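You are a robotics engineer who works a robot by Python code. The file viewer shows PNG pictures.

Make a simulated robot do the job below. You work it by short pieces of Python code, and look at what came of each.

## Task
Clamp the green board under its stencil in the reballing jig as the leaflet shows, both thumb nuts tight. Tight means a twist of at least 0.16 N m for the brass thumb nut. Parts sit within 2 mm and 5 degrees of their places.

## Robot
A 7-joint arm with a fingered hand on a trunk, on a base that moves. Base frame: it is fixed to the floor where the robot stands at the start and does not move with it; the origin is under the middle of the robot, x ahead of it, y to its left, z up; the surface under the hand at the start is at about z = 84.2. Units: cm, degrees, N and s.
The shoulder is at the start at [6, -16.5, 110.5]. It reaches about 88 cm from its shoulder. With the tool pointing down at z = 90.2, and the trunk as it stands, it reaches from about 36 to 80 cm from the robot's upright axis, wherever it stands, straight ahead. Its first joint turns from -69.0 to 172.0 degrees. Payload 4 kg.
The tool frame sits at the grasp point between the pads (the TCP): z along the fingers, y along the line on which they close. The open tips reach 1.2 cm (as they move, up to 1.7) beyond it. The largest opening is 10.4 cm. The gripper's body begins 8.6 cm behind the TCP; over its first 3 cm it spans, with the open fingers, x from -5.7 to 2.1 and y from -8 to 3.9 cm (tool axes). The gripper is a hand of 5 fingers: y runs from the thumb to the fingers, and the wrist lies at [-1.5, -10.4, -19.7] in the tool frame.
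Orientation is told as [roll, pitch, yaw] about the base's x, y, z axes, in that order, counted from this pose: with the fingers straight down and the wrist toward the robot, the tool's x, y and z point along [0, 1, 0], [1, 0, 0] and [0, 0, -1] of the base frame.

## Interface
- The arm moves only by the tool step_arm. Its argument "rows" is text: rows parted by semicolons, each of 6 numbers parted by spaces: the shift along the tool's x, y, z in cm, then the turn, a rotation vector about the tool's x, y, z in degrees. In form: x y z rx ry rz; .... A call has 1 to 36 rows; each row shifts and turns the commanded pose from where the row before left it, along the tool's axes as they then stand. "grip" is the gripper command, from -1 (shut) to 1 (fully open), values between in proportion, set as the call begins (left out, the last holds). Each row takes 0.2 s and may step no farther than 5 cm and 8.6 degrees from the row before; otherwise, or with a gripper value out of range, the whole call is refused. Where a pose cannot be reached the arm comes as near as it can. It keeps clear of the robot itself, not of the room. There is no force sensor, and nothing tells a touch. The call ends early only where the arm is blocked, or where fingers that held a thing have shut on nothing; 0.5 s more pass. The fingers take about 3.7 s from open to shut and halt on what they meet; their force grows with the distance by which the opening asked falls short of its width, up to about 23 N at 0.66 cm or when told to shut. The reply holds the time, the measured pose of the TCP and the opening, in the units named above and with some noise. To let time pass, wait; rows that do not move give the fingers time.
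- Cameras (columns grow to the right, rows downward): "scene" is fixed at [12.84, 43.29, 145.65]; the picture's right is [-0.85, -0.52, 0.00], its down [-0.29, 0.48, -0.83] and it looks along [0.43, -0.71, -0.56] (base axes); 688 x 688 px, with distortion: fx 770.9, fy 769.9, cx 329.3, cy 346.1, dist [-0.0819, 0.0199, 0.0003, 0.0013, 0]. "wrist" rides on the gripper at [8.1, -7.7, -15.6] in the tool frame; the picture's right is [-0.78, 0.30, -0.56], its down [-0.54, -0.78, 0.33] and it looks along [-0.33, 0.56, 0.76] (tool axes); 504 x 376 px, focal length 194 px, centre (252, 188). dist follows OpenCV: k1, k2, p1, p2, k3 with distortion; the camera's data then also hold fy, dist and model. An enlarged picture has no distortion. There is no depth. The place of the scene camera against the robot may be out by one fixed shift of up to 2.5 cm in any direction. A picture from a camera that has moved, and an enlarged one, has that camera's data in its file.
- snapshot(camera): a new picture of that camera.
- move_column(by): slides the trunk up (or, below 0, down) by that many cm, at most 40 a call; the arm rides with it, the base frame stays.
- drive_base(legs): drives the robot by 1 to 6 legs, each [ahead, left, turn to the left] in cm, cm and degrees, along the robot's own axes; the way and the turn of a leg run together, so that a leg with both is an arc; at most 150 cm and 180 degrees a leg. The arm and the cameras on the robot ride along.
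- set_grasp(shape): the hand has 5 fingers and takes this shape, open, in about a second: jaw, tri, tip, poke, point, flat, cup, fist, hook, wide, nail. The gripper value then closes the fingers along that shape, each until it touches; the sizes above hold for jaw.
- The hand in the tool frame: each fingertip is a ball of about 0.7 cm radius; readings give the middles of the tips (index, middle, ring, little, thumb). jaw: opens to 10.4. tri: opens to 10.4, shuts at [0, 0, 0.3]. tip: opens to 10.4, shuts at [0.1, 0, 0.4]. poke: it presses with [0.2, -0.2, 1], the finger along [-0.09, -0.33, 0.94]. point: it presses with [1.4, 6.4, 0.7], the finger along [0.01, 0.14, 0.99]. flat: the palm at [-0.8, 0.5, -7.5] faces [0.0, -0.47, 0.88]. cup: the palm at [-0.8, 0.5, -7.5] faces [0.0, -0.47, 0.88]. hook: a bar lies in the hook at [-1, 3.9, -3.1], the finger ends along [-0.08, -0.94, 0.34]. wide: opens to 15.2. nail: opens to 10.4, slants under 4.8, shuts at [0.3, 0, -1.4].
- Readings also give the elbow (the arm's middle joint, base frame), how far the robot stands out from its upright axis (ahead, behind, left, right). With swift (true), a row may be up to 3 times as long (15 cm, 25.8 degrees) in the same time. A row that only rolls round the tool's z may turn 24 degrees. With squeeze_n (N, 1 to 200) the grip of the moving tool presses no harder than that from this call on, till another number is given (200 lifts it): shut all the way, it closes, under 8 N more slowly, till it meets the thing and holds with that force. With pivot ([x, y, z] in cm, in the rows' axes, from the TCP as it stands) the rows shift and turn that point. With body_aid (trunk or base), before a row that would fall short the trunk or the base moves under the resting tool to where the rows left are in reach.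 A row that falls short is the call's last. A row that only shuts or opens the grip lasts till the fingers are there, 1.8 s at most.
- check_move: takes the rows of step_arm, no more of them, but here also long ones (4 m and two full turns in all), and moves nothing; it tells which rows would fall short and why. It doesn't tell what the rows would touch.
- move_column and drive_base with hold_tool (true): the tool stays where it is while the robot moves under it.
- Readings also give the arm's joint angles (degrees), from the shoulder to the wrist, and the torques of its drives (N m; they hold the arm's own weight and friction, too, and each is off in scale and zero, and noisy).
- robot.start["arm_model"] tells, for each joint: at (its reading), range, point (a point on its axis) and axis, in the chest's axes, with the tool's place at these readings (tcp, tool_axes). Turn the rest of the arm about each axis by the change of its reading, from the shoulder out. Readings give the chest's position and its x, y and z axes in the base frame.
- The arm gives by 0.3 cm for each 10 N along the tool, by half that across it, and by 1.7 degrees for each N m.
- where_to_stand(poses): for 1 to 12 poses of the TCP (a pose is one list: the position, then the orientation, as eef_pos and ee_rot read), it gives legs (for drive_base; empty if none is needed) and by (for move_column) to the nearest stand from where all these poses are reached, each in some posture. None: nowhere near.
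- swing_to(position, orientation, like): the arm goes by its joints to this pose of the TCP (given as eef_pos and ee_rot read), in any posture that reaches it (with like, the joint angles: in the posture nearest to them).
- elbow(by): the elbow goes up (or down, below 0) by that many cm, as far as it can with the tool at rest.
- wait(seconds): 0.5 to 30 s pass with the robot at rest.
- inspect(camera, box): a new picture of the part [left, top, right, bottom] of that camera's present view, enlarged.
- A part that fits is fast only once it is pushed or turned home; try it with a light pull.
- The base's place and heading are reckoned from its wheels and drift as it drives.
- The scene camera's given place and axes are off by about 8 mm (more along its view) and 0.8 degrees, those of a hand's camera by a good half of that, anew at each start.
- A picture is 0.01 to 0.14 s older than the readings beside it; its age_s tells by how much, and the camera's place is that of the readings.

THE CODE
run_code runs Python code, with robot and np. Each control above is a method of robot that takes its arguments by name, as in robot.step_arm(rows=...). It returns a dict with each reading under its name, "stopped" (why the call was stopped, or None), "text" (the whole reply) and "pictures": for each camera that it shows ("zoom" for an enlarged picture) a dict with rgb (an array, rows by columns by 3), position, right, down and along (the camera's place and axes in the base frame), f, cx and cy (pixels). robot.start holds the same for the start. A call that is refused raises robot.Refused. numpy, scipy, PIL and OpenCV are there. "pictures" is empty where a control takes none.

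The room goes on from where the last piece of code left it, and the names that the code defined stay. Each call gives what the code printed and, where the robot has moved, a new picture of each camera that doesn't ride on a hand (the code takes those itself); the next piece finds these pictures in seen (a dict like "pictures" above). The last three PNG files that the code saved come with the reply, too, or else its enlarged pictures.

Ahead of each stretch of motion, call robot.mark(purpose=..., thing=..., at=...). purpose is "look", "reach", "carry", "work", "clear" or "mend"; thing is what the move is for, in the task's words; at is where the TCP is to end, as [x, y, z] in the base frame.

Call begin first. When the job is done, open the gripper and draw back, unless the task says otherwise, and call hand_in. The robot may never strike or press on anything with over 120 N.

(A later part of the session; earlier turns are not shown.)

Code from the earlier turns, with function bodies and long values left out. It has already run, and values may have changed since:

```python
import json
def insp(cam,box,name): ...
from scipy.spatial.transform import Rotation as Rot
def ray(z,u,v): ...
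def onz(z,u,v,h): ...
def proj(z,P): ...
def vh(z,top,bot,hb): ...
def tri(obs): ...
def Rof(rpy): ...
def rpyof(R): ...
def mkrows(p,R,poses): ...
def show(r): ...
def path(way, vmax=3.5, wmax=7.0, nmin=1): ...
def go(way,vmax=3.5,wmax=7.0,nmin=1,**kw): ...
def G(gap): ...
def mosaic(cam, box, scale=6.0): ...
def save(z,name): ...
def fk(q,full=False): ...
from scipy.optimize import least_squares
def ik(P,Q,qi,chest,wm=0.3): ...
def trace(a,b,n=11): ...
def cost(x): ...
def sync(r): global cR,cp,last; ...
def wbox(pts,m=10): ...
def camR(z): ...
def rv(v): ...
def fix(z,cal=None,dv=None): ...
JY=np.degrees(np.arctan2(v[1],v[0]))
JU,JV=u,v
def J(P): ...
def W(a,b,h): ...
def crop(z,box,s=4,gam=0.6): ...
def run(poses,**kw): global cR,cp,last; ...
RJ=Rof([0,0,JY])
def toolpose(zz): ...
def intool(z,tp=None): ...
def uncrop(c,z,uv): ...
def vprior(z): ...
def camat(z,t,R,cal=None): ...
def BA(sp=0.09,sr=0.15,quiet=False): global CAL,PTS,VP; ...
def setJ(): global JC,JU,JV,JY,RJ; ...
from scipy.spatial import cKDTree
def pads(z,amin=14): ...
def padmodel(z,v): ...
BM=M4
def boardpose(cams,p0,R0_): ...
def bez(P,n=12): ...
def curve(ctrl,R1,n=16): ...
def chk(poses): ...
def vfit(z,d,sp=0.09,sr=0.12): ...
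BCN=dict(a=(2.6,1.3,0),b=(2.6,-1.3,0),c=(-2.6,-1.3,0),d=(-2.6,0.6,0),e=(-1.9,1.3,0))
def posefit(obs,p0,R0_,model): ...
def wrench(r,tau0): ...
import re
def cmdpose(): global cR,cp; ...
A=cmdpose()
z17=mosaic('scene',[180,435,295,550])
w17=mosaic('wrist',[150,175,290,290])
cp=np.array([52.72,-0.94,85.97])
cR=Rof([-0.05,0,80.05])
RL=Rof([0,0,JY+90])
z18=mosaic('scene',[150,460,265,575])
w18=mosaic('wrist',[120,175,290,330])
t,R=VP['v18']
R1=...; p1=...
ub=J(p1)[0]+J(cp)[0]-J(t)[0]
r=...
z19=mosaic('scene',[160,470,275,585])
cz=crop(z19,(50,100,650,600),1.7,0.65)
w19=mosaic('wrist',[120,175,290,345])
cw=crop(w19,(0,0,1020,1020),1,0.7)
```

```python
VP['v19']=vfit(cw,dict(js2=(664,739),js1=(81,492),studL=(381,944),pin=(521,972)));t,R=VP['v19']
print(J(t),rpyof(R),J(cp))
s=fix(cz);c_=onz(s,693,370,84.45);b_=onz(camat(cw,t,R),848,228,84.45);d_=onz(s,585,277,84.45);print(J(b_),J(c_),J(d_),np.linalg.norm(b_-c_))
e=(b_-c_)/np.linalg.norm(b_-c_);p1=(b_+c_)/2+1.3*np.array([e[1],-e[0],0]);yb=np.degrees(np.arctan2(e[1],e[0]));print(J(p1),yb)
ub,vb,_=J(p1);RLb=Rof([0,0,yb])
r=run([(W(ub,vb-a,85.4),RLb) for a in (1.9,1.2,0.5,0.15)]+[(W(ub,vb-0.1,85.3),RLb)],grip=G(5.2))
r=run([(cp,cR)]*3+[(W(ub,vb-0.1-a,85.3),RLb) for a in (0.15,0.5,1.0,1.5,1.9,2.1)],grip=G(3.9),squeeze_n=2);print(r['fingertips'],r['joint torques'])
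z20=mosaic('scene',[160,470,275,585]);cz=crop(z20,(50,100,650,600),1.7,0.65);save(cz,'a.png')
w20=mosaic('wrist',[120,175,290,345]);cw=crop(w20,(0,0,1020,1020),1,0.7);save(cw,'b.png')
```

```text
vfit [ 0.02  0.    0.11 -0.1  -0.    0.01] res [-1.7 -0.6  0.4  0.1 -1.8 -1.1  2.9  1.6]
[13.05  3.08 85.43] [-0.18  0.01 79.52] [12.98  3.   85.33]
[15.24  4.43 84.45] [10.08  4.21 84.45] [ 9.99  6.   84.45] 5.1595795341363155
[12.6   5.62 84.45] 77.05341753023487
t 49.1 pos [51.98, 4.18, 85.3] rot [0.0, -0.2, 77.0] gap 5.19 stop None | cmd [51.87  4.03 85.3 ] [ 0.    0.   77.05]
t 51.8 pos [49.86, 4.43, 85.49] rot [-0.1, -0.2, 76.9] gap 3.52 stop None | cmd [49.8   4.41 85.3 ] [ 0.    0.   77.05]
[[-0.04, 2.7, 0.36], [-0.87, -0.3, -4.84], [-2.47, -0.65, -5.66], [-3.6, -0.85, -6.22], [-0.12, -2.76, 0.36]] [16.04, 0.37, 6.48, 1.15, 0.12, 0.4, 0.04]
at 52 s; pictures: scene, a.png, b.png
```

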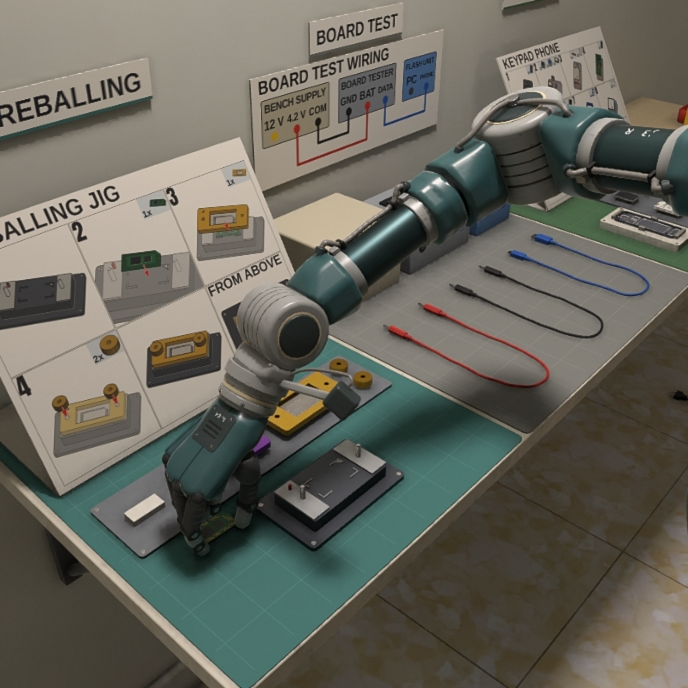

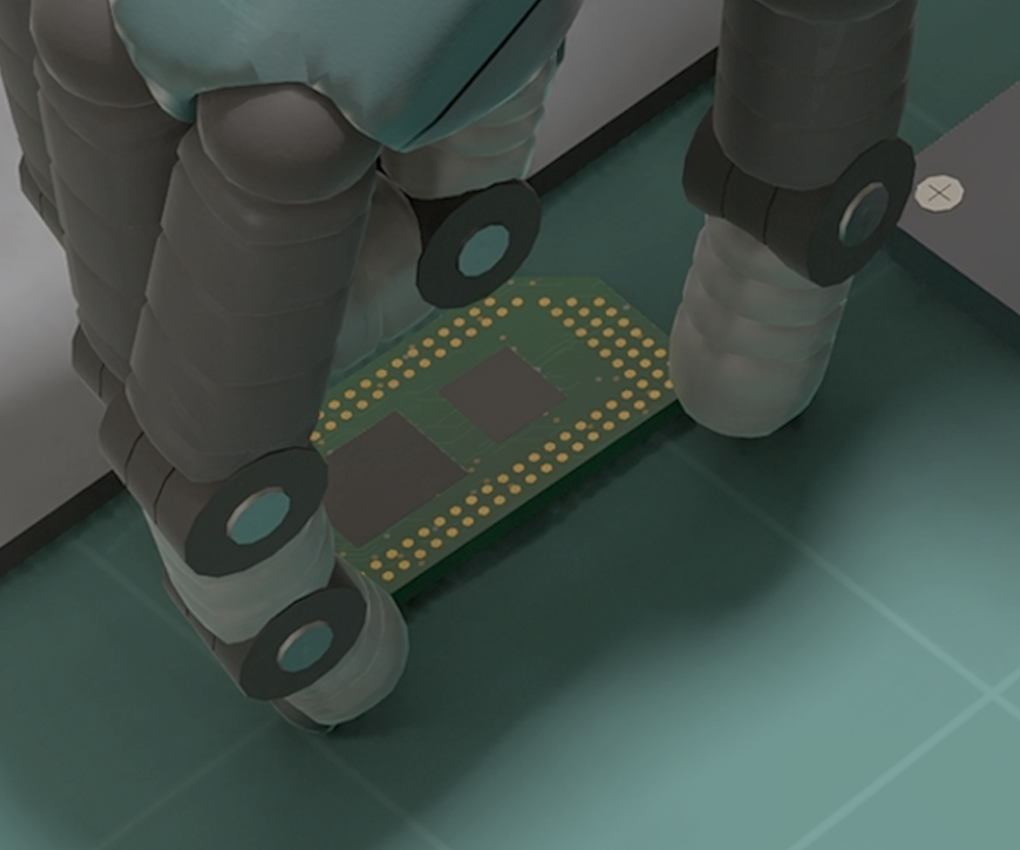

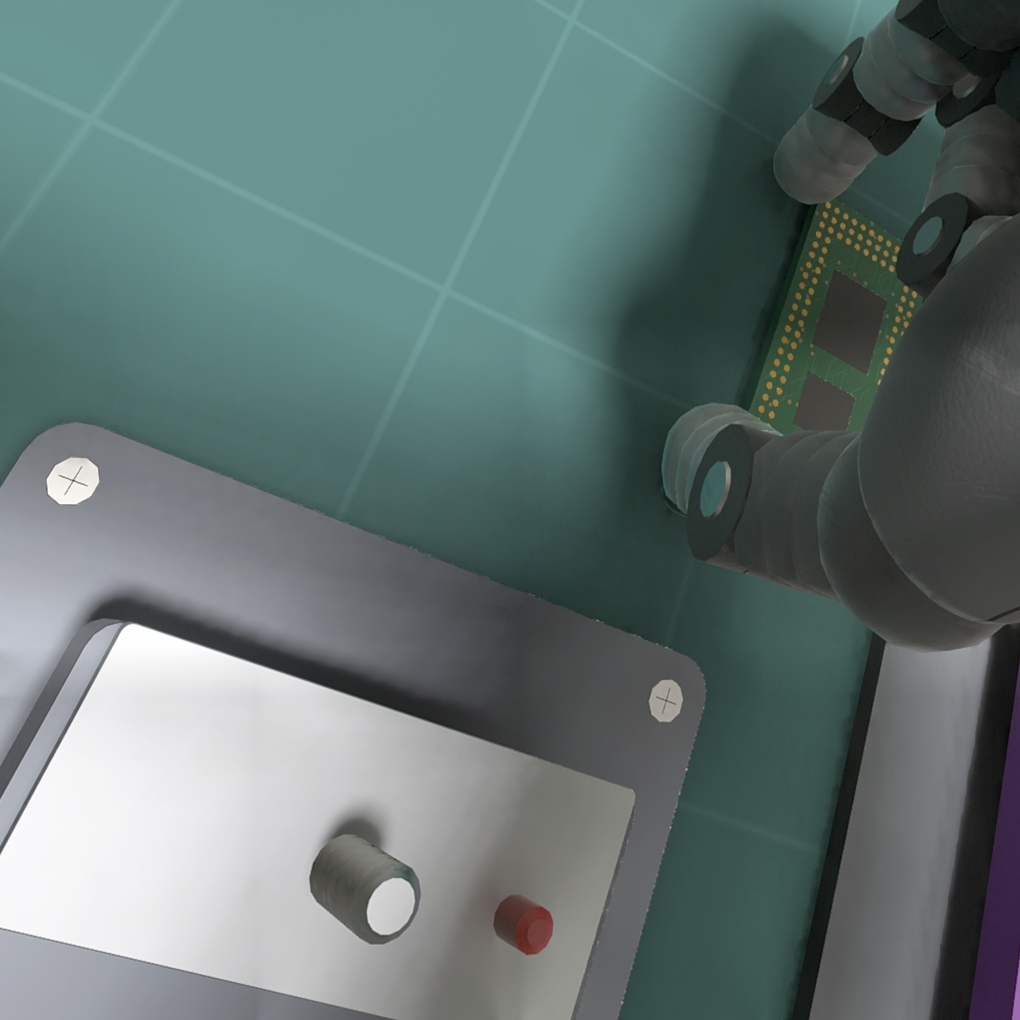

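```python
s=fix(cz)
p1,R1=boardpose([fix(z20)],onz(s,598,281,84.45)-Rof([0,0,yb-90])@np.array(BCN['d']),Rof([0,0,yb-90]));print(J(p1),rpyof(R1))
def flatpose(cams,p0,yaw0,h,ths=(7,5,3,2)):
    D=[pads(c,8) for c in cams];x=np.array([p0[0],p0[1],yaw0])
    M=lambda x:np.r_[x[:2],h]+BM@Rof([0,0,x[2]]).T
    for th in ths:
        pr=[]
        for c,dd in zip(cams,D):
            d,i=cKDTree(dd).query(proj(c,M(x)));pr.append((d<th,dd[i]))
        s=least_squares(lambda x:np.concatenate([(proj(c,M(x)[k])-q[k]).ravel() for c,(k,q) in zip(cams,pr)]),x,loss='soft_l1',f_scale=0.5);x=s.x
    print('n',[int(k.sum()) for k,_ in pr],'rms %.2f'%np.sqrt((s.fun**2).mean()));return np.r_[x[:2],h],x[2]
p1,y1=flatpose([fix(z20)],onz(s,598,281,84.45)-Rof([0,0,yb-90])@np.array(BCN['d']),yb-90,84.45);print(J(p1),y1)
poly=np.array([BCN[k][:2] for k in 'abcde'])
def simpush(x0,way,mu,rad=0.5,c=1.7):
    x=np.array(x0,float);pts=np.vstack([np.linspace(a,b,int(np.linalg.norm(np.subtract(b,a))/0.02)+2) for a,b in zip(way[:-1],way[1:])]);prev=pts[0]
    for q in pts:
        R=np.array([[np.cos(x[2]),-np.sin(x[2])],[np.sin(x[2]),np.cos(x[2])]]);P=poly@R.T+x[:2];best=None
        for a,b in zip(P,np.roll(P,-1,0)):
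            cpt=a+np.clip((q-a)@(b-a)/((b-a)@(b-a)),0,1)*(b-a);d=np.linalg.norm(cpt-q)
            if best is None or d<best[0]: best=(d,cpt)
        d,cpt=best
        if d<rad:
            n=(cpt-q)/d;tt=np.array([-n[1],n[0]]);r=cpt-x[:2];rp=np.array([-r[1],r[0]]);A=np.eye(2)+np.outer(rp,rp)/c**2
            f=np.linalg.solve(A,n*(rad-d)+tt*((q-prev)@tt))
            if abs(f@tt)>mu*max(f@n,0): f=n+mu*np.sign(f@tt)*tt;f=f*(rad-d)/(n@A@f)
            x+=np.r_[f,f@rp/c**2]
        k=P[:,1].argmax()
        if P[k,1]>7.37:
            r=P[k]-x[:2];rp=np.array([-r[1],r[0]]);f=np.array([0,-1.])*(P[k,1]-7.37)/(1+rp[1]**2/c**2);x+=np.r_[f,f@rp/c**2]
        prev=q
    return np.r_[x[:2],np.degrees(x[2])]
x0=[*J(p1)[:2],np.radians(JY-y1)]
for way in ([(9.1,6.55),(12,6.55)],[(9.1,6.55),(13.5,6.55)],[(9.1,6.55),(15,6.55)],[(9.1,6.55),(10,6.55),(11,5.8),(12.5,5.5),(13.5,4.0)],[(9.1,6.55),(10,6.55),(11,5.8),(13.2,6.3),(14,4.5)]):
    print(way,[simpush(x0,way,mu) for mu in (0.1,0.3,0.6)])
```

```text
n [np.int64(79)] rms 0.18400583669420864
[12.41  5.61 84.2 ] [  0.06  -0.04 -12.82]
n [78] rms 0.26
[12.54  5.41 84.45] -12.82168713149751
[(9.1, 6.55), (12, 6.55)] [array([13.05,  4.92, 11.29]), array([13.64,  4.83,  3.02]), array([14.36,  4.84, -9.5 ])]
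[(9.1, 6.55), (13.5, 6.55)] [array([13.13,  4.65, 10.5 ]), array([13.67,  4.76,  3.51]), array([ 15.29,   4.34, -19.45])]
[(9.1, 6.55), (15, 6.55)] [array([13.17,  4.52,  6.78]), array([13.69,  4.7 ,  2.34]), array([ 15.68,   4.05, -26.02])]
[(9.1, 6.55), (10, 6.55), (11, 5.8), (12.5, 5.5), (13.5, 4.0)] [array([15.12,  3.05, 42.4 ]), array([16.28,  3.7 , 29.76]), array([16.37,  3.94, 28.26])]
[(9.1, 6.55), (10, 6.55), (11, 5.8), (13.2, 6.3), (14, 4.5)] [array([14.5 ,  2.77, 14.1 ]), array([15.32,  3.1 , 22.37]), array([16.59,  3.42, 12.44])]
at 52 s; pictures: none, as the robot has not moved
```

```python
robot.mark(purpose='mend',thing='green board',at=W(17.5,5.0,85.35).tolist())
TH=lambda u,v,h=85.36:(W(u+4.2,v,h),RL)
r=run([TH(8.9,3.5,85.55),TH(9.1,3.9,85.6),TH(9.1,4.7,85.6),TH(9.1,5.5,85.5),TH(9.15,6.2,85.4),TH(9.4,6.5),TH(9.9,6.5),TH(10.5,6.5),TH(11.1,6.5),TH(11.7,6.5),TH(12.2,6.5),TH(12.5,6.5)],grip=G(7.0));print(r['fingertips'],r['joint torques'])
z21=mosaic('scene',[150,470,265,585]);cz=crop(z21,(50,100,650,600),1.7,0.65);save(cz,'a.png')
```

```text
t 54.5 pos [53.61, 8.05, 85.35] rot [-0.2, 0.3, 79.5] gap 7.13 stop None | cmd [53.58  7.87 85.36] [ 0.    0.   79.52]
[[0.03, 4.15, 0.36], [-0.84, -0.36, -4.81], [-2.51, -0.78, -5.51], [-3.6, -0.85, -6.22], [-0.05, -4.28, 0.37]] [17.67, -0.43, 7.21, 0.58, 0.13, 0.54, 0.12]
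at 55 s; pictures: scene, a.png
```

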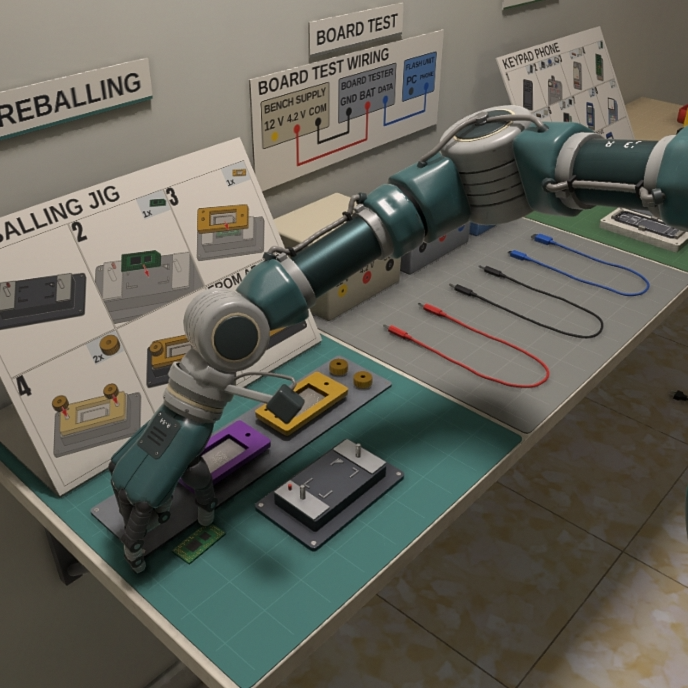

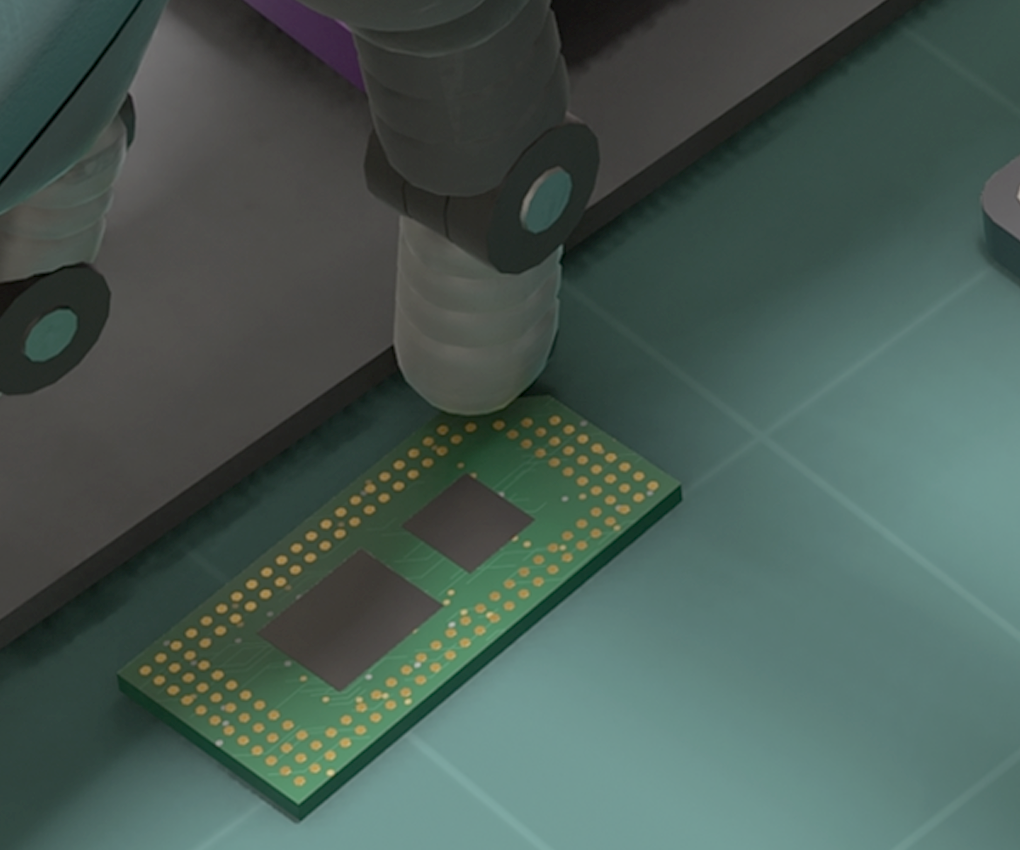

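```python
def flat2(z,s,b,c,h=84.45):
    b_,c_=onz(s,*b,h),onz(s,*c,h);e=(b_-c_)/np.linalg.norm(b_-c_)
    return flatpose([fix(z)],(b_+c_)/2+1.3*np.array([e[1],-e[0],0]),np.degrees(np.arctan2(e[1],e[0]))-90,h)
p1,y1=flat2(z21,fix(cz),(298,804),(682,486));print(J(p1),y1-JY)
x0=[*J(p1)[:2],np.radians(JY-y1)];u0=x0[0]
way=[(12.5,6.5),(13.3,6.6),(u0+0.1,6.6),(u0+0.1,4.5)]
print([simpush(x0,way,mu) for mu in (0.3,0.45,0.6)])
r=run([TH(12.7,6.6,85.55),TH(13.3,6.65,85.7),TH(u0-0.4,6.62,85.6),TH(u0,6.55,85.4),TH(u0,6.3),TH(u0-0.03,5.8),TH(u0-0.06,5.2),TH(u0-0.09,4.7),TH(u0-0.1,4.5)]);print(r['joint torques'])
z22=mosaic('scene',[150,480,265,595]);cz=crop(z22,(50,100,650,600),1.7,0.65);save(cz,'a.png')
```

```text
n [136] rms 0.27
[14.58  5.   84.45] 4.17909250656067
[array([15.23,  2.75,  6.72]), array([15.6 ,  2.82,  8.92]), array([16.72,  2.71, -0.37])]
t 56.8 pos [51.9, 10.23, 85.57] rot [-0.3, 0.4, 79.6] gap 7.07 stop None | cmd [51.97 10.19 85.36] [ 0.    0.   79.52]
[16.75, 0.0, 6.11, 1.11, 0.16, 0.47, 0.16]
at 57 s; pictures: scene, a.png
```

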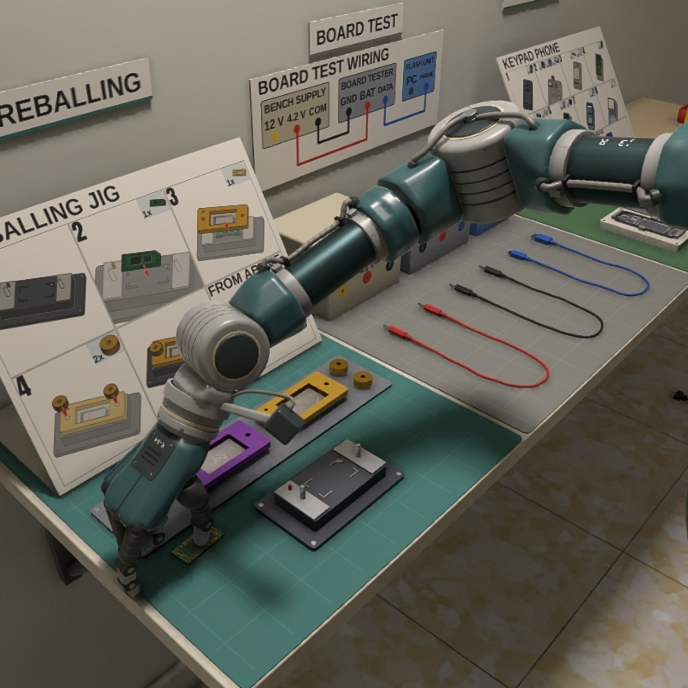

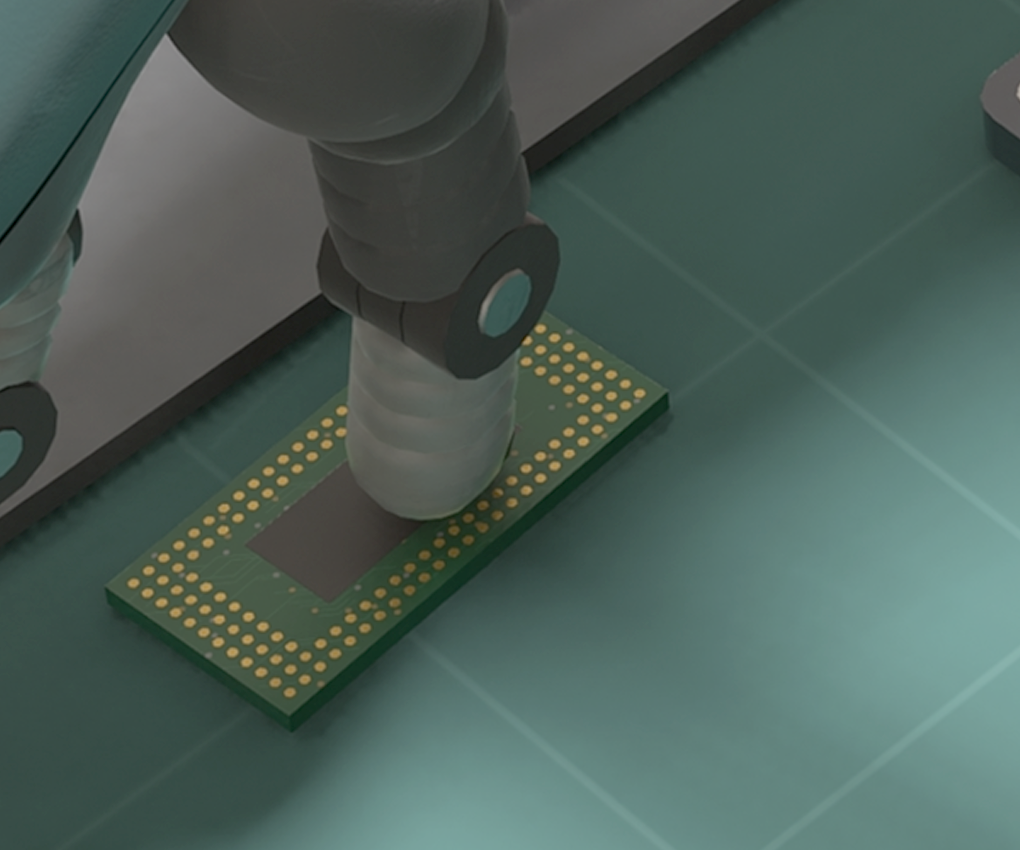

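```python
p1,y1=flat2(z22,fix(cz),(289,715),(668,392));print(J(p1),y1-JY,{n:J(p1+Rof([0,0,y1])@np.array(q)) for n,q in BCN.items()})
print('tray',J(onz(fix(cz),0,522,84.61)),J(onz(fix(cz),735,0,84.61)))
x0=[*J(p1)[:2],np.radians(JY-y1)]
for way in ([(18.4,6.6),(17.0,6.6),(16.0,4.5)],[(18.4,6.6),(17.0,6.6),(15.0,4.5)],[(18.4,6.6),(17.0,6.6),(14.0,4.5)],[(18.4,6.6),(16.9,6.6),(16.5,5.4),(15.0,6.5),(14.0,4.3)],[(18.4,6.6),(16.9,6.6),(16.5,5.4)]):
    print(way,[simpush(x0,way,mu,0.55) for mu in (0.3,0.45,0.6)])
w22=mosaic('wrist',[120,175,290,375]);save(w22,'a.png')
```

```text
n [118] rms 0.29
[14.77  4.96 84.45] 4.881719236093559 {'a': array([17.47,  6.04, 84.45]), 'b': array([17.25,  3.45, 84.45]), 'c': array([12.07,  3.89, 84.45]), 'd': array([12.23,  5.78, 84.45]), 'e': array([12.98,  6.42, 84.45])}
tray [17.74  7.33 84.61] [ 8.08  7.41 84.61]
[(18.4, 6.6), (17.0, 6.6), (16.0, 4.5)] [array([ 13.86,   3.82, -37.7 ]), array([ 13.73,   3.87, -36.26]), array([ 13.62,   3.91, -35.  ])]
[(18.4, 6.6), (17.0, 6.6), (15.0, 4.5)] [array([ 13.41,   3.32, -32.87]), array([ 13.21,   3.43, -31.64]), array([ 13.02,   3.52, -30.56])]
[(18.4, 6.6), (17.0, 6.6), (14.0, 4.5)] [array([ 13.22,   2.82, -20.18]), array([ 12.92,   2.93, -20.25]), array([ 12.63,   3.03, -20.17])]
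[(18.4, 6.6), (16.9, 6.6), (16.5, 5.4), (15.0, 6.5), (14.0, 4.3)] [array([ 13.75,   2.45, -14.34]), array([ 13.59,   2.49, -16.32]), array([ 13.46,   2.53, -17.95])]
[(18.4, 6.6), (16.9, 6.6), (16.5, 5.4)] [array([ 14.37,   4.32, -23.84]), array([ 14.27,   4.33, -22.59]), array([ 14.18,   4.33, -21.62])]
at 57 s; pictures: a.png
```

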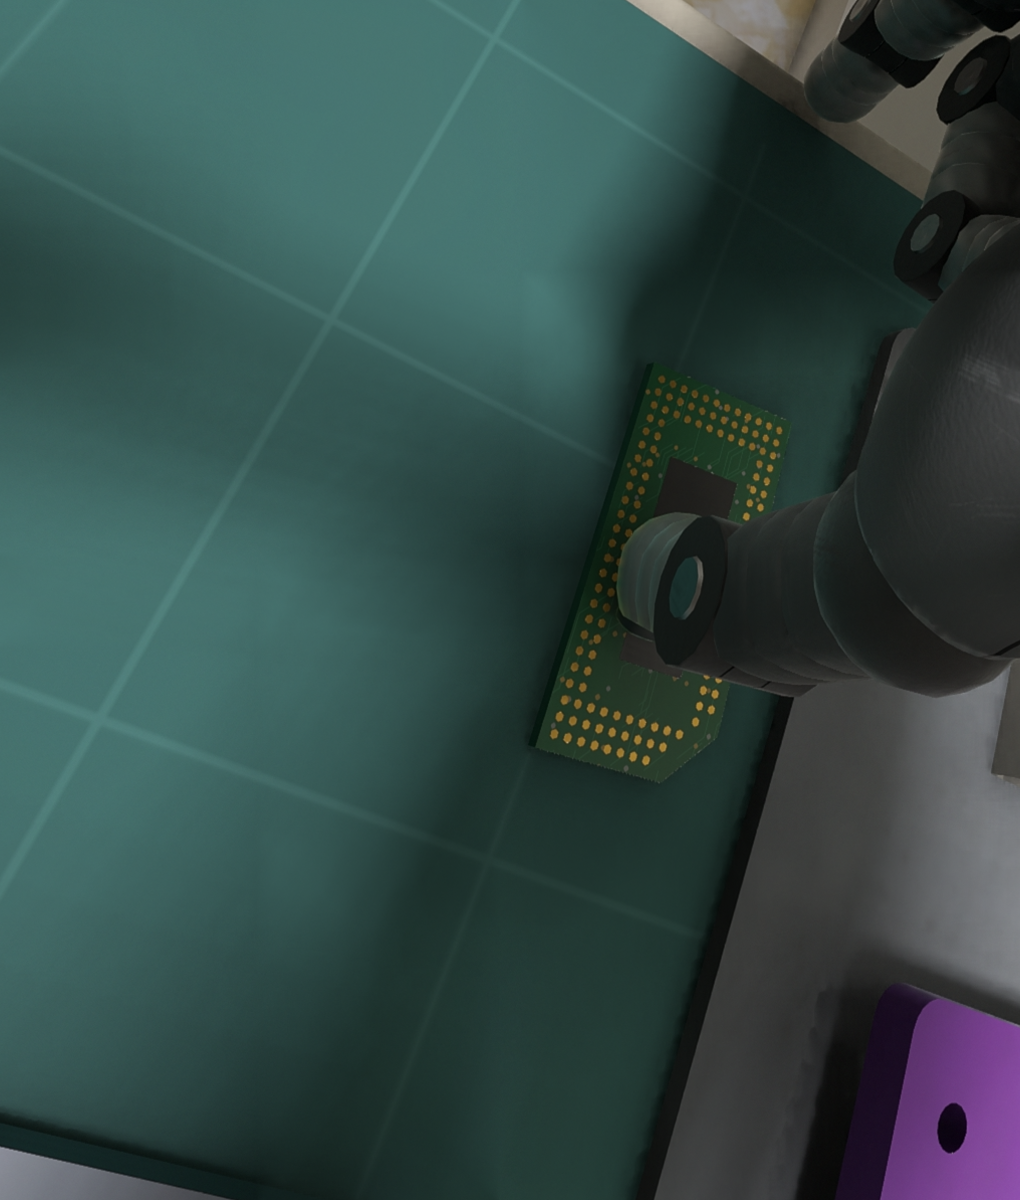

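```python
TH=lambda u,v,h=85.33:(W(u+1.75,v,h),RL)
robot.mark(purpose='mend',thing='green board',at=TH(14.2,4.6)[0].tolist())
r=run([TH(17.0,4.6,85.9),TH(17.2,4.9,86.2)])
r=run([TH(17.7,5.5,86.25),TH(18.2,6.0,86.25),TH(18.5,6.4,86.2),TH(18.7,6.5,86.1),TH(18.7,6.52,86.0),TH(18.7,6.53,85.9),TH(18.65,6.53,85.8),TH(18.6,6.53,85.6),TH(18.4,6.53,85.4),TH(18.1,6.53),TH(17.6,6.53),TH(17.1,6.5),TH(16.6,6.25),TH(16.1,5.9),TH(15.6,5.55),TH(15.1,5.2),TH(14.6,4.87),TH(14.2,4.6)],grip=G(2.0),squeeze_n=10);print(r['fingertips'],r['joint torques'])
z23=mosaic('scene',[170,480,285,595]);cz=crop(z23,(50,100,650,600),1.7,0.65);save(cz,'a.png')
```

```text
t 57.6 pos [52.4, 10.41, 86.24] rot [-0.2, 0.3, 79.5] gap 7.02 stop None | cmd [52.42 10.38 86.2 ] [ 0.    0.   79.52]
t 61.8 pos [51.72, 7.58, 85.42] rot [-0.2, 0.2, 79.5] gap 2.21 stop None | cmd [51.58  7.48 85.33] [ 0.    0.   79.52]
[[0.06, 1.68, 0.42], [-0.9, -0.4, -4.76], [-2.51, -0.78, -5.51], [-3.73, -0.79, -6.16], [0.01, -1.81, 0.34]] [16.95, 0.4, 6.82, 0.72, 0.16, 0.39, 0.06]
at 62 s; pictures: scene, a.png
```

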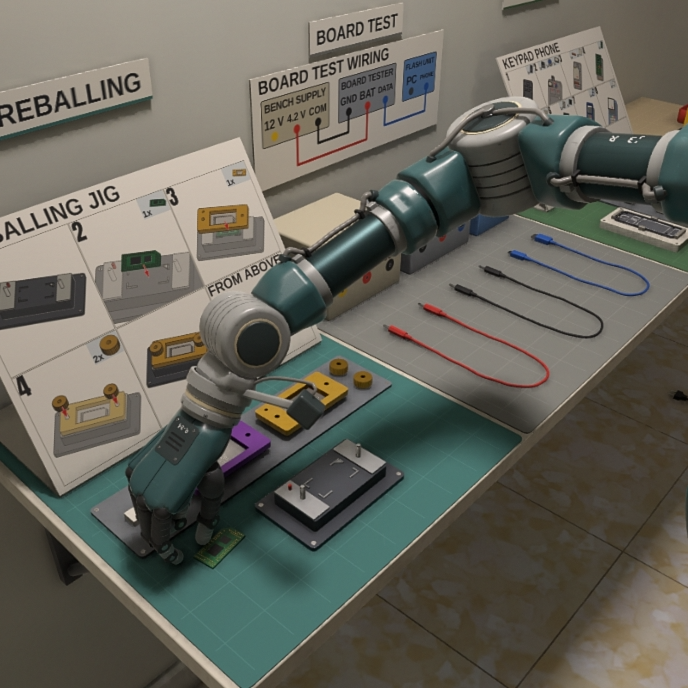

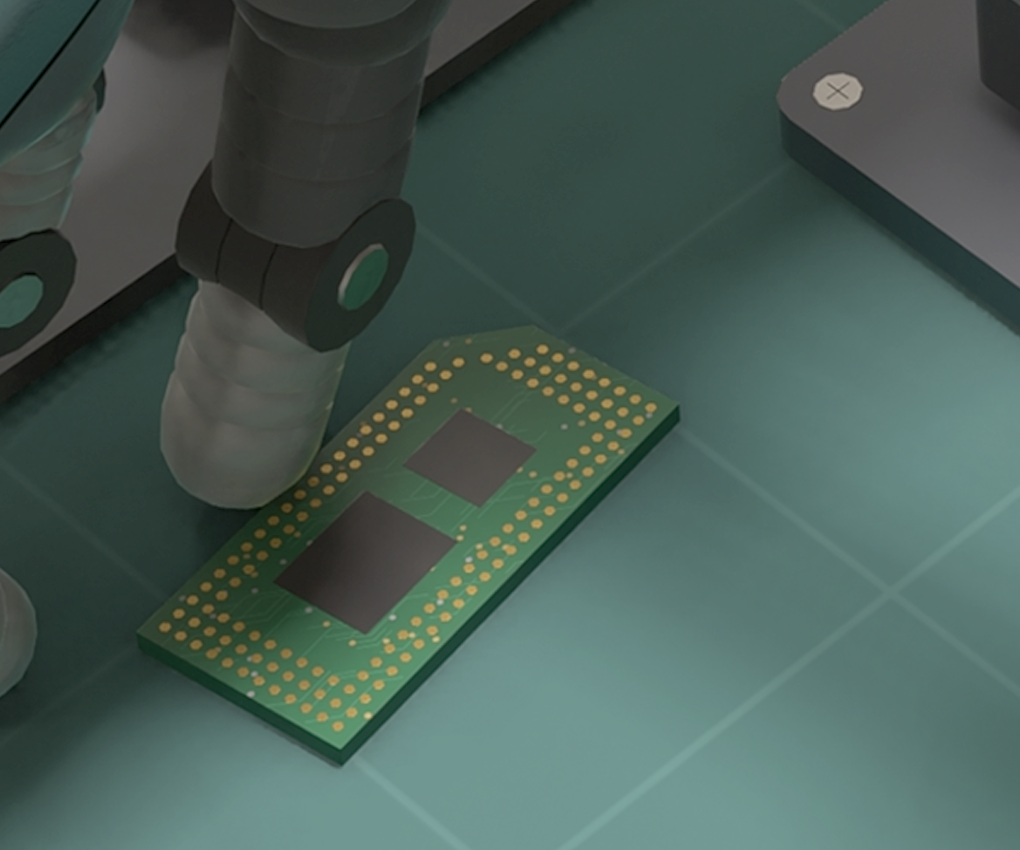

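```python
p1,y1=flat2(z23,fix(cz),(340,750),(680,406));print(J(p1),y1-JY,{n:J(p1+Rof([0,0,y1])@np.array(q)) for n,q in BCN.items()})
Rg=Rof([0,0,y1]);g=p1-Rg@np.array([0.26,-0.1,0]);g[2]=83.55
robot.mark(purpose='mend',thing='green board',at=g.tolist())
mid=g+[0,0.3,5.0]
ps=path(curve([cp+[0.2,0.1,2.5],mid],Rof([0,0,45])),vmax=1.2,wmax=8)
if chk(ps+[(g+[0,0,3],Rg),(g,Rg),(W(0,0,90),RJ),(W(0,0,85.7),RJ)]):
    r=run(ps)
    r=robot.set_grasp(shape='nail')
    r=run(path([(g+[0,0,2.8],Rg)],nmin=11),grip=G(3.4),squeeze_n=10)
    if r['finger_gap']<4.2:
        r=go([(g+[0,0,0.4],Rg)],vmax=1.0);print(r['fingertips'],r['joint torques'],r['joint angles'])
z24=mosaic('scene',[165,480,280,595]);cz=crop(z24,(50,50,650,650),1.7,0.65);save(cz,'a.png')
w24=mosaic('wrist',[195,160,310,310]);cw=crop(w24,(0,0,690,900),1.2,0.7);save(cw,'b.png')
```

```text
n [136] rms 0.28
[13.48  3.03 84.45] 9.376938275162747 {'a': array([16.26,  3.89, 84.45]), 'b': array([15.83,  1.33, 84.45]), 'c': array([10.7 ,  2.17, 84.45]), 'd': array([11.01,  4.05, 84.45]), 'e': array([11.82,  4.63, 84.45])}
every row is in reach
t 63.5 pos [49.64, 5.61, 88.63] rot [-0.1, -0.2, 44.8] gap 2.16 stop None | cmd [49.68  5.37 88.55] [ 0.  0. 45.]
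t 67.2 pos [49.74, 5.09, 86.36] rot [-0.3, -0.1, -1.3] gap 3.41 stop None | cmd [49.68  5.07 86.35] [ 0.   0.  -1.1]
t 68.6 pos [49.71, 5.14, 84.02] rot [-0.2, -0.1, -1.3] gap 3.41 stop None | cmd [49.68  5.07 83.95] [ 0.   0.  -1.1]
[[0.26, 2.43, -1.48], [-0.9, -0.4, -4.76], [-2.51, -0.78, -5.51], [-3.63, -0.8, -6.23], [0.12, -2.49, -1.5]] [15.22, 0.01, 6.37, 2.9, -0.92, -0.15, 0.15] [65.5, 21.3, -98.8, 103.8, 25.3, -80.5, 94.8]
at 69 s; pictures: scene, a.png, b.png
```

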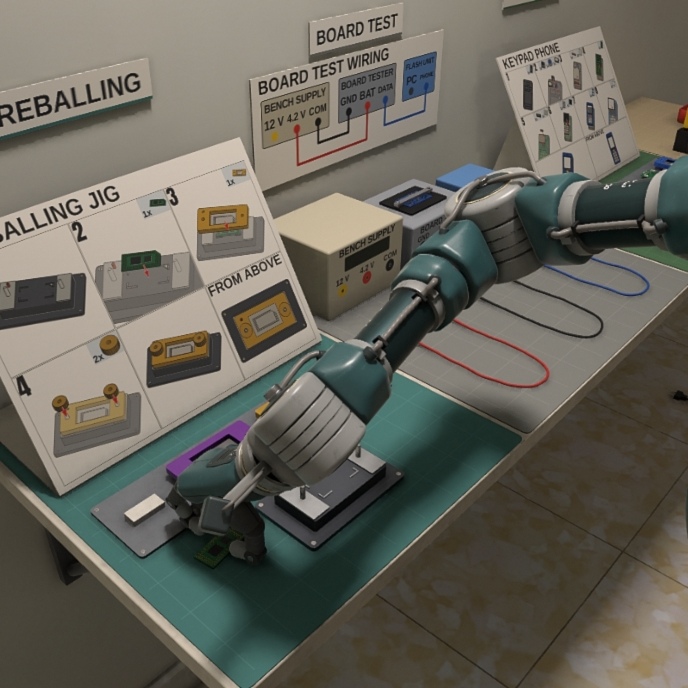

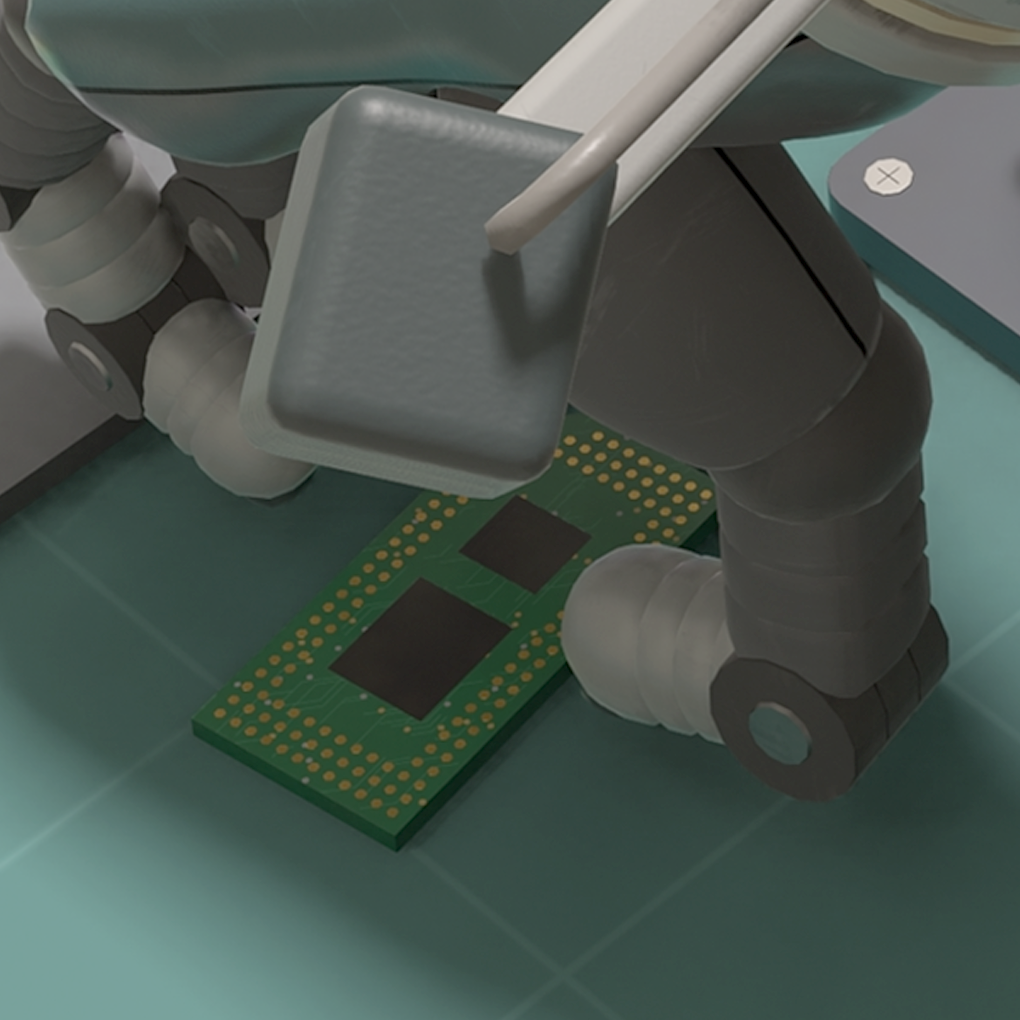

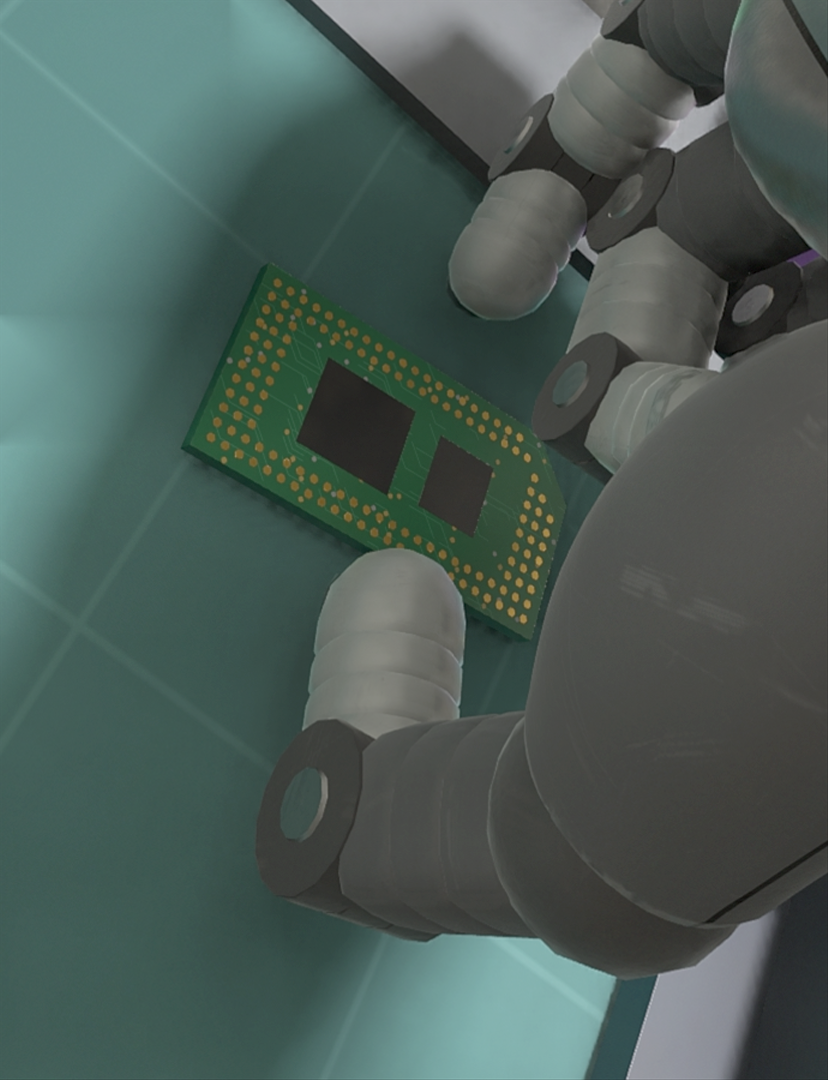

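```python
Tc=intool(cw);a=onz(Tc,270,262,-0.42);b=onz(Tc,193,443,-0.42)
pb,Rb=boardpose([intool(w24)],(a+b)/2-[2.6,0,0],np.eye(3));print(pb,Rot.from_matrix(Rb).as_rotvec(degrees=True))
print('true tcp',p1-cR@pb,'cmd',cp)
c0=cp+cR@np.array([pb[0]-0.28,pb[1]+0.08,0]);c0[2]=83.45
r=run([((cp+c0)/2,cR),(c0,cR)]);print(r['fingertips'],r['joint torques'])
w25=mosaic('wrist',[205,175,290,260]);pb,Rb=boardpose([intool(w25)],np.array([0.28,-0.08,-0.85]),Rb);print(pb,Rot.from_matrix(Rb).as_rotvec(degrees=True))
r=run([(cp,cR)],grip=-1,squeeze_n=5);print(r['fingertips'],r['joint torques'])
w26=mosaic('wrist',[205,175,290,260]);cw=crop(w26,(0,0,510,510),2,0.7);save(cw,'b.png')
z26=mosaic('scene',[165,480,276,591]);cz=crop(z26,(100,180,520,560),2.4,0.65);save(cz,'a.png')
pb,Rb=boardpose([intool(w26)],pb,Rb);print(pb,Rot.from_matrix(Rb).as_rotvec(degrees=True))
```

```text
n [np.int64(131)] rms 0.2628652330392413
[ 0.17 -0.14 -0.41] [0.13 0.32 0.13]
true tcp [49.72  5.16 84.04] cmd [49.68  5.07 83.95]
t 69.5 pos [49.7, 5.07, 83.54] rot [-0.2, -0.1, -1.3] gap 3.41 stop None | cmd [49.62  4.97 83.45] [ 0.   0.  -1.1]
[[0.26, 2.43, -1.48], [-0.9, -0.4, -4.76], [-2.51, -0.78, -5.51], [-3.63, -0.8, -6.23], [0.12, -2.49, -1.5]] [15.02, -0.58, 6.3, 2.58, -0.73, -0.16, 0.12]
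n [np.int64(133)] rms 0.2530784694665209
[ 0.25 -0.16 -0.92] [0.11 0.35 0.09]
t 70.8 pos [49.63, 4.91, 83.51] rot [-0.2, -0.1, -1.3] gap 2.13 stop None | cmd [49.62  4.97 83.45] [ 0.   0.  -1.1]
[[0.36, 1.74, -1.4], [-0.92, -0.43, -5.13], [-2.49, -0.75, -5.95], [-3.65, -0.82, -6.46], [0.28, -1.99, -1.48]] [14.91, 0.02, 6.17, 2.48, -0.62, -0.06, 0.09]
n [np.int64(120)] rms 0.27831600729568773
[ 0.26 -0.08 -0.91] [0.01 0.36 0.54]
at 71 s; pictures: scene, b.png, a.png
```

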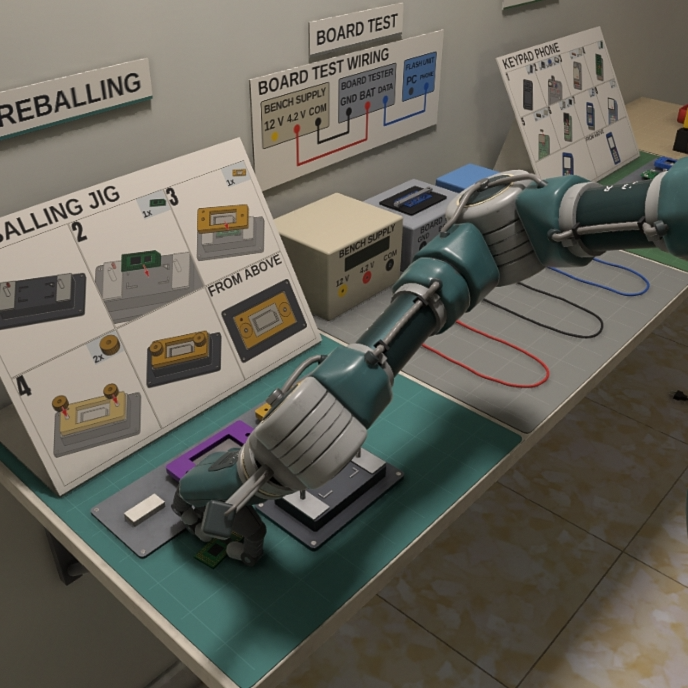

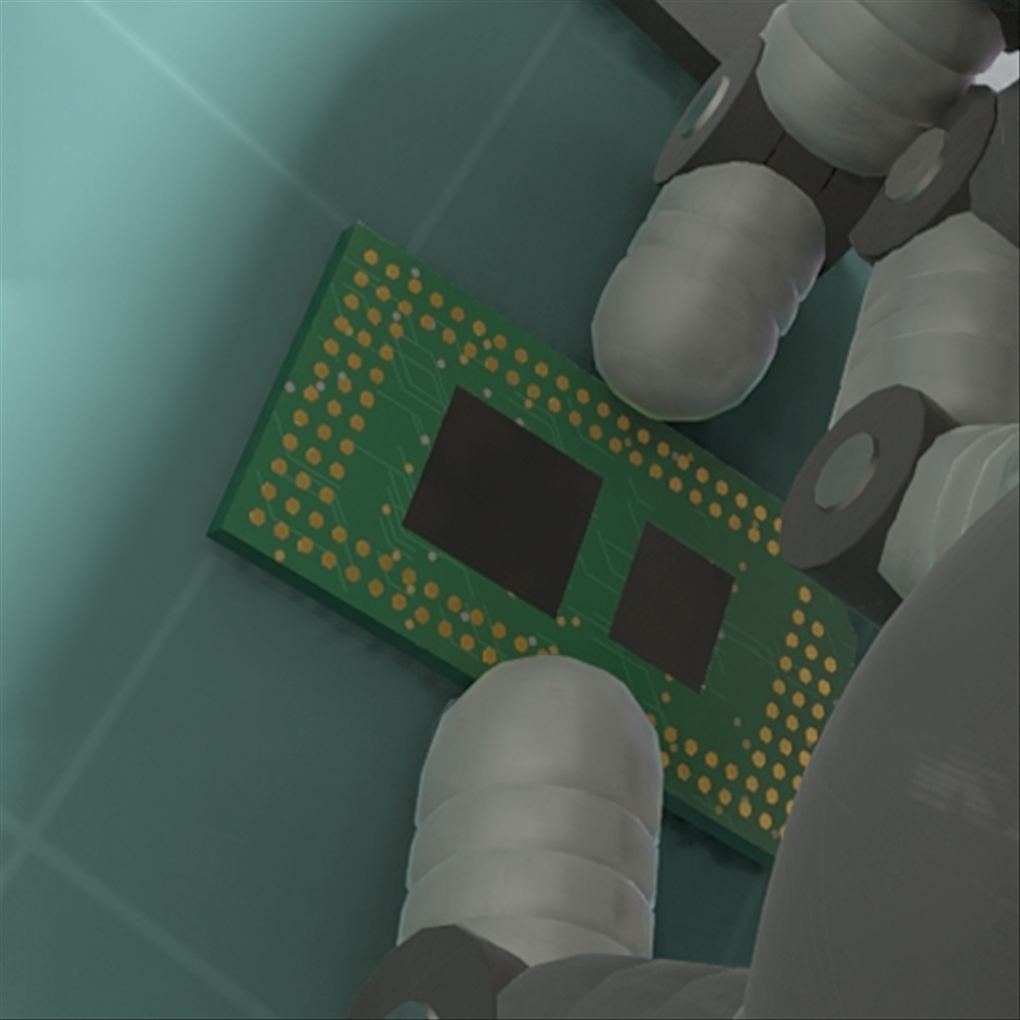

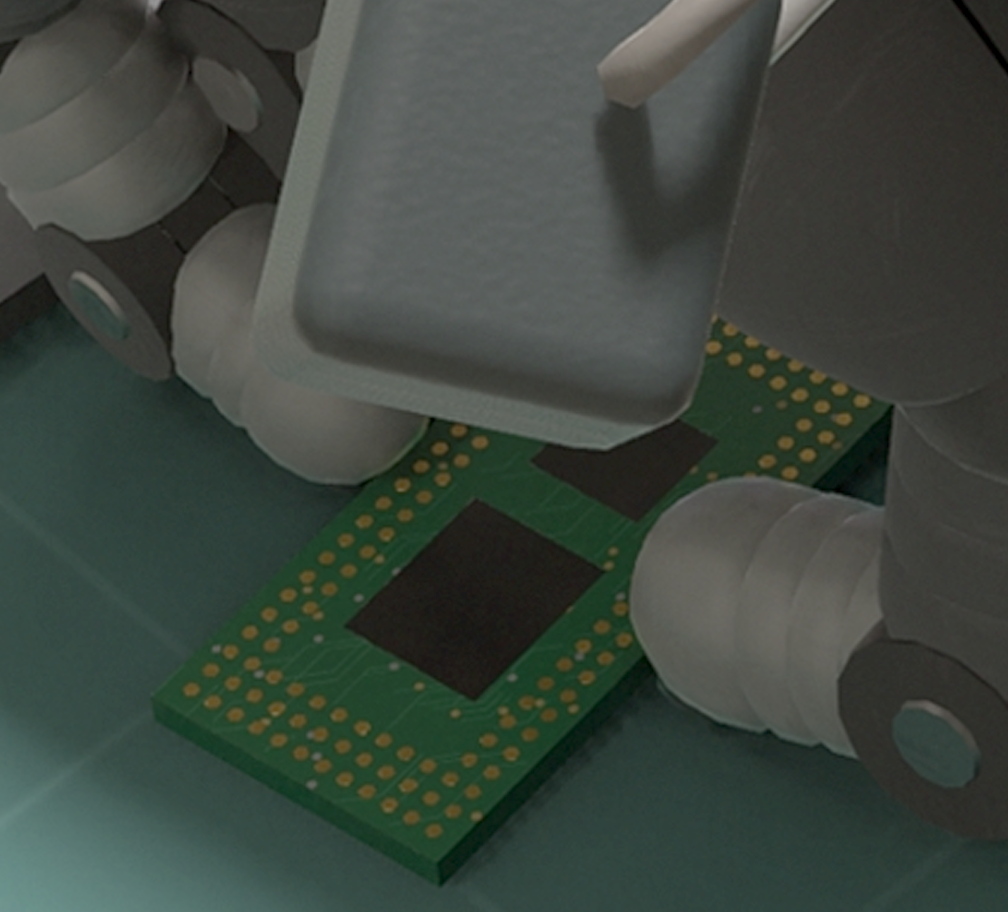

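```python
r=run([(cp+[0,0,-0.1],cR),(cp+[0,0,-0.22],cR)]);print(r['fingertips'],r['joint torques'])
w27=mosaic('wrist',[205,175,290,260]);cw=crop(w27,(0,0,510,510),2,0.7);save(cw,'b.png')
z27=mosaic('scene',[165,480,276,591]);cz=crop(z27,(100,180,520,560),2.4,0.65);save(cz,'a.png')
pb,Rb=boardpose([intool(w27)],pb+[0,0,-0.1],Rb);print(pb,Rot.from_matrix(Rb).as_rotvec(degrees=True))
for z in (z24,z26,z27):
    p,y=flatpose([fix(z)],p1,y1,84.45);print(np.round(J(p)*10,2),y)
```

```text
t 71.3 pos [49.64, 4.92, 83.54] rot [-0.2, -0.2, -1.3] gap 2.05 stop None | cmd [49.62  4.97 83.23] [ 0.   0.  -1.1]
[[0.3, 1.66, -1.3], [-0.78, -0.38, -5.47], [-2.44, -0.69, -6.33], [-3.59, -0.66, -6.78], [0.28, -1.99, -1.48]] [13.11, -1.17, 5.35, 1.64, -0.43, 0.21, 0.09]
n [np.int64(121)] rms 0.24523948554744465
[ 0.27 -0.08 -0.87] [0.16 0.34 0.34]
n [114] rms 0.33
[134.65  29.9  844.5 ] -1.2206813368427436
n [97] rms 0.30
[134.31  30.07 844.5 ] -1.535677800724085
n [97] rms 0.29
[134.56  30.2  844.5 ] -1.5240296552788093
at 71 s; pictures: scene, b.png, a.png
```

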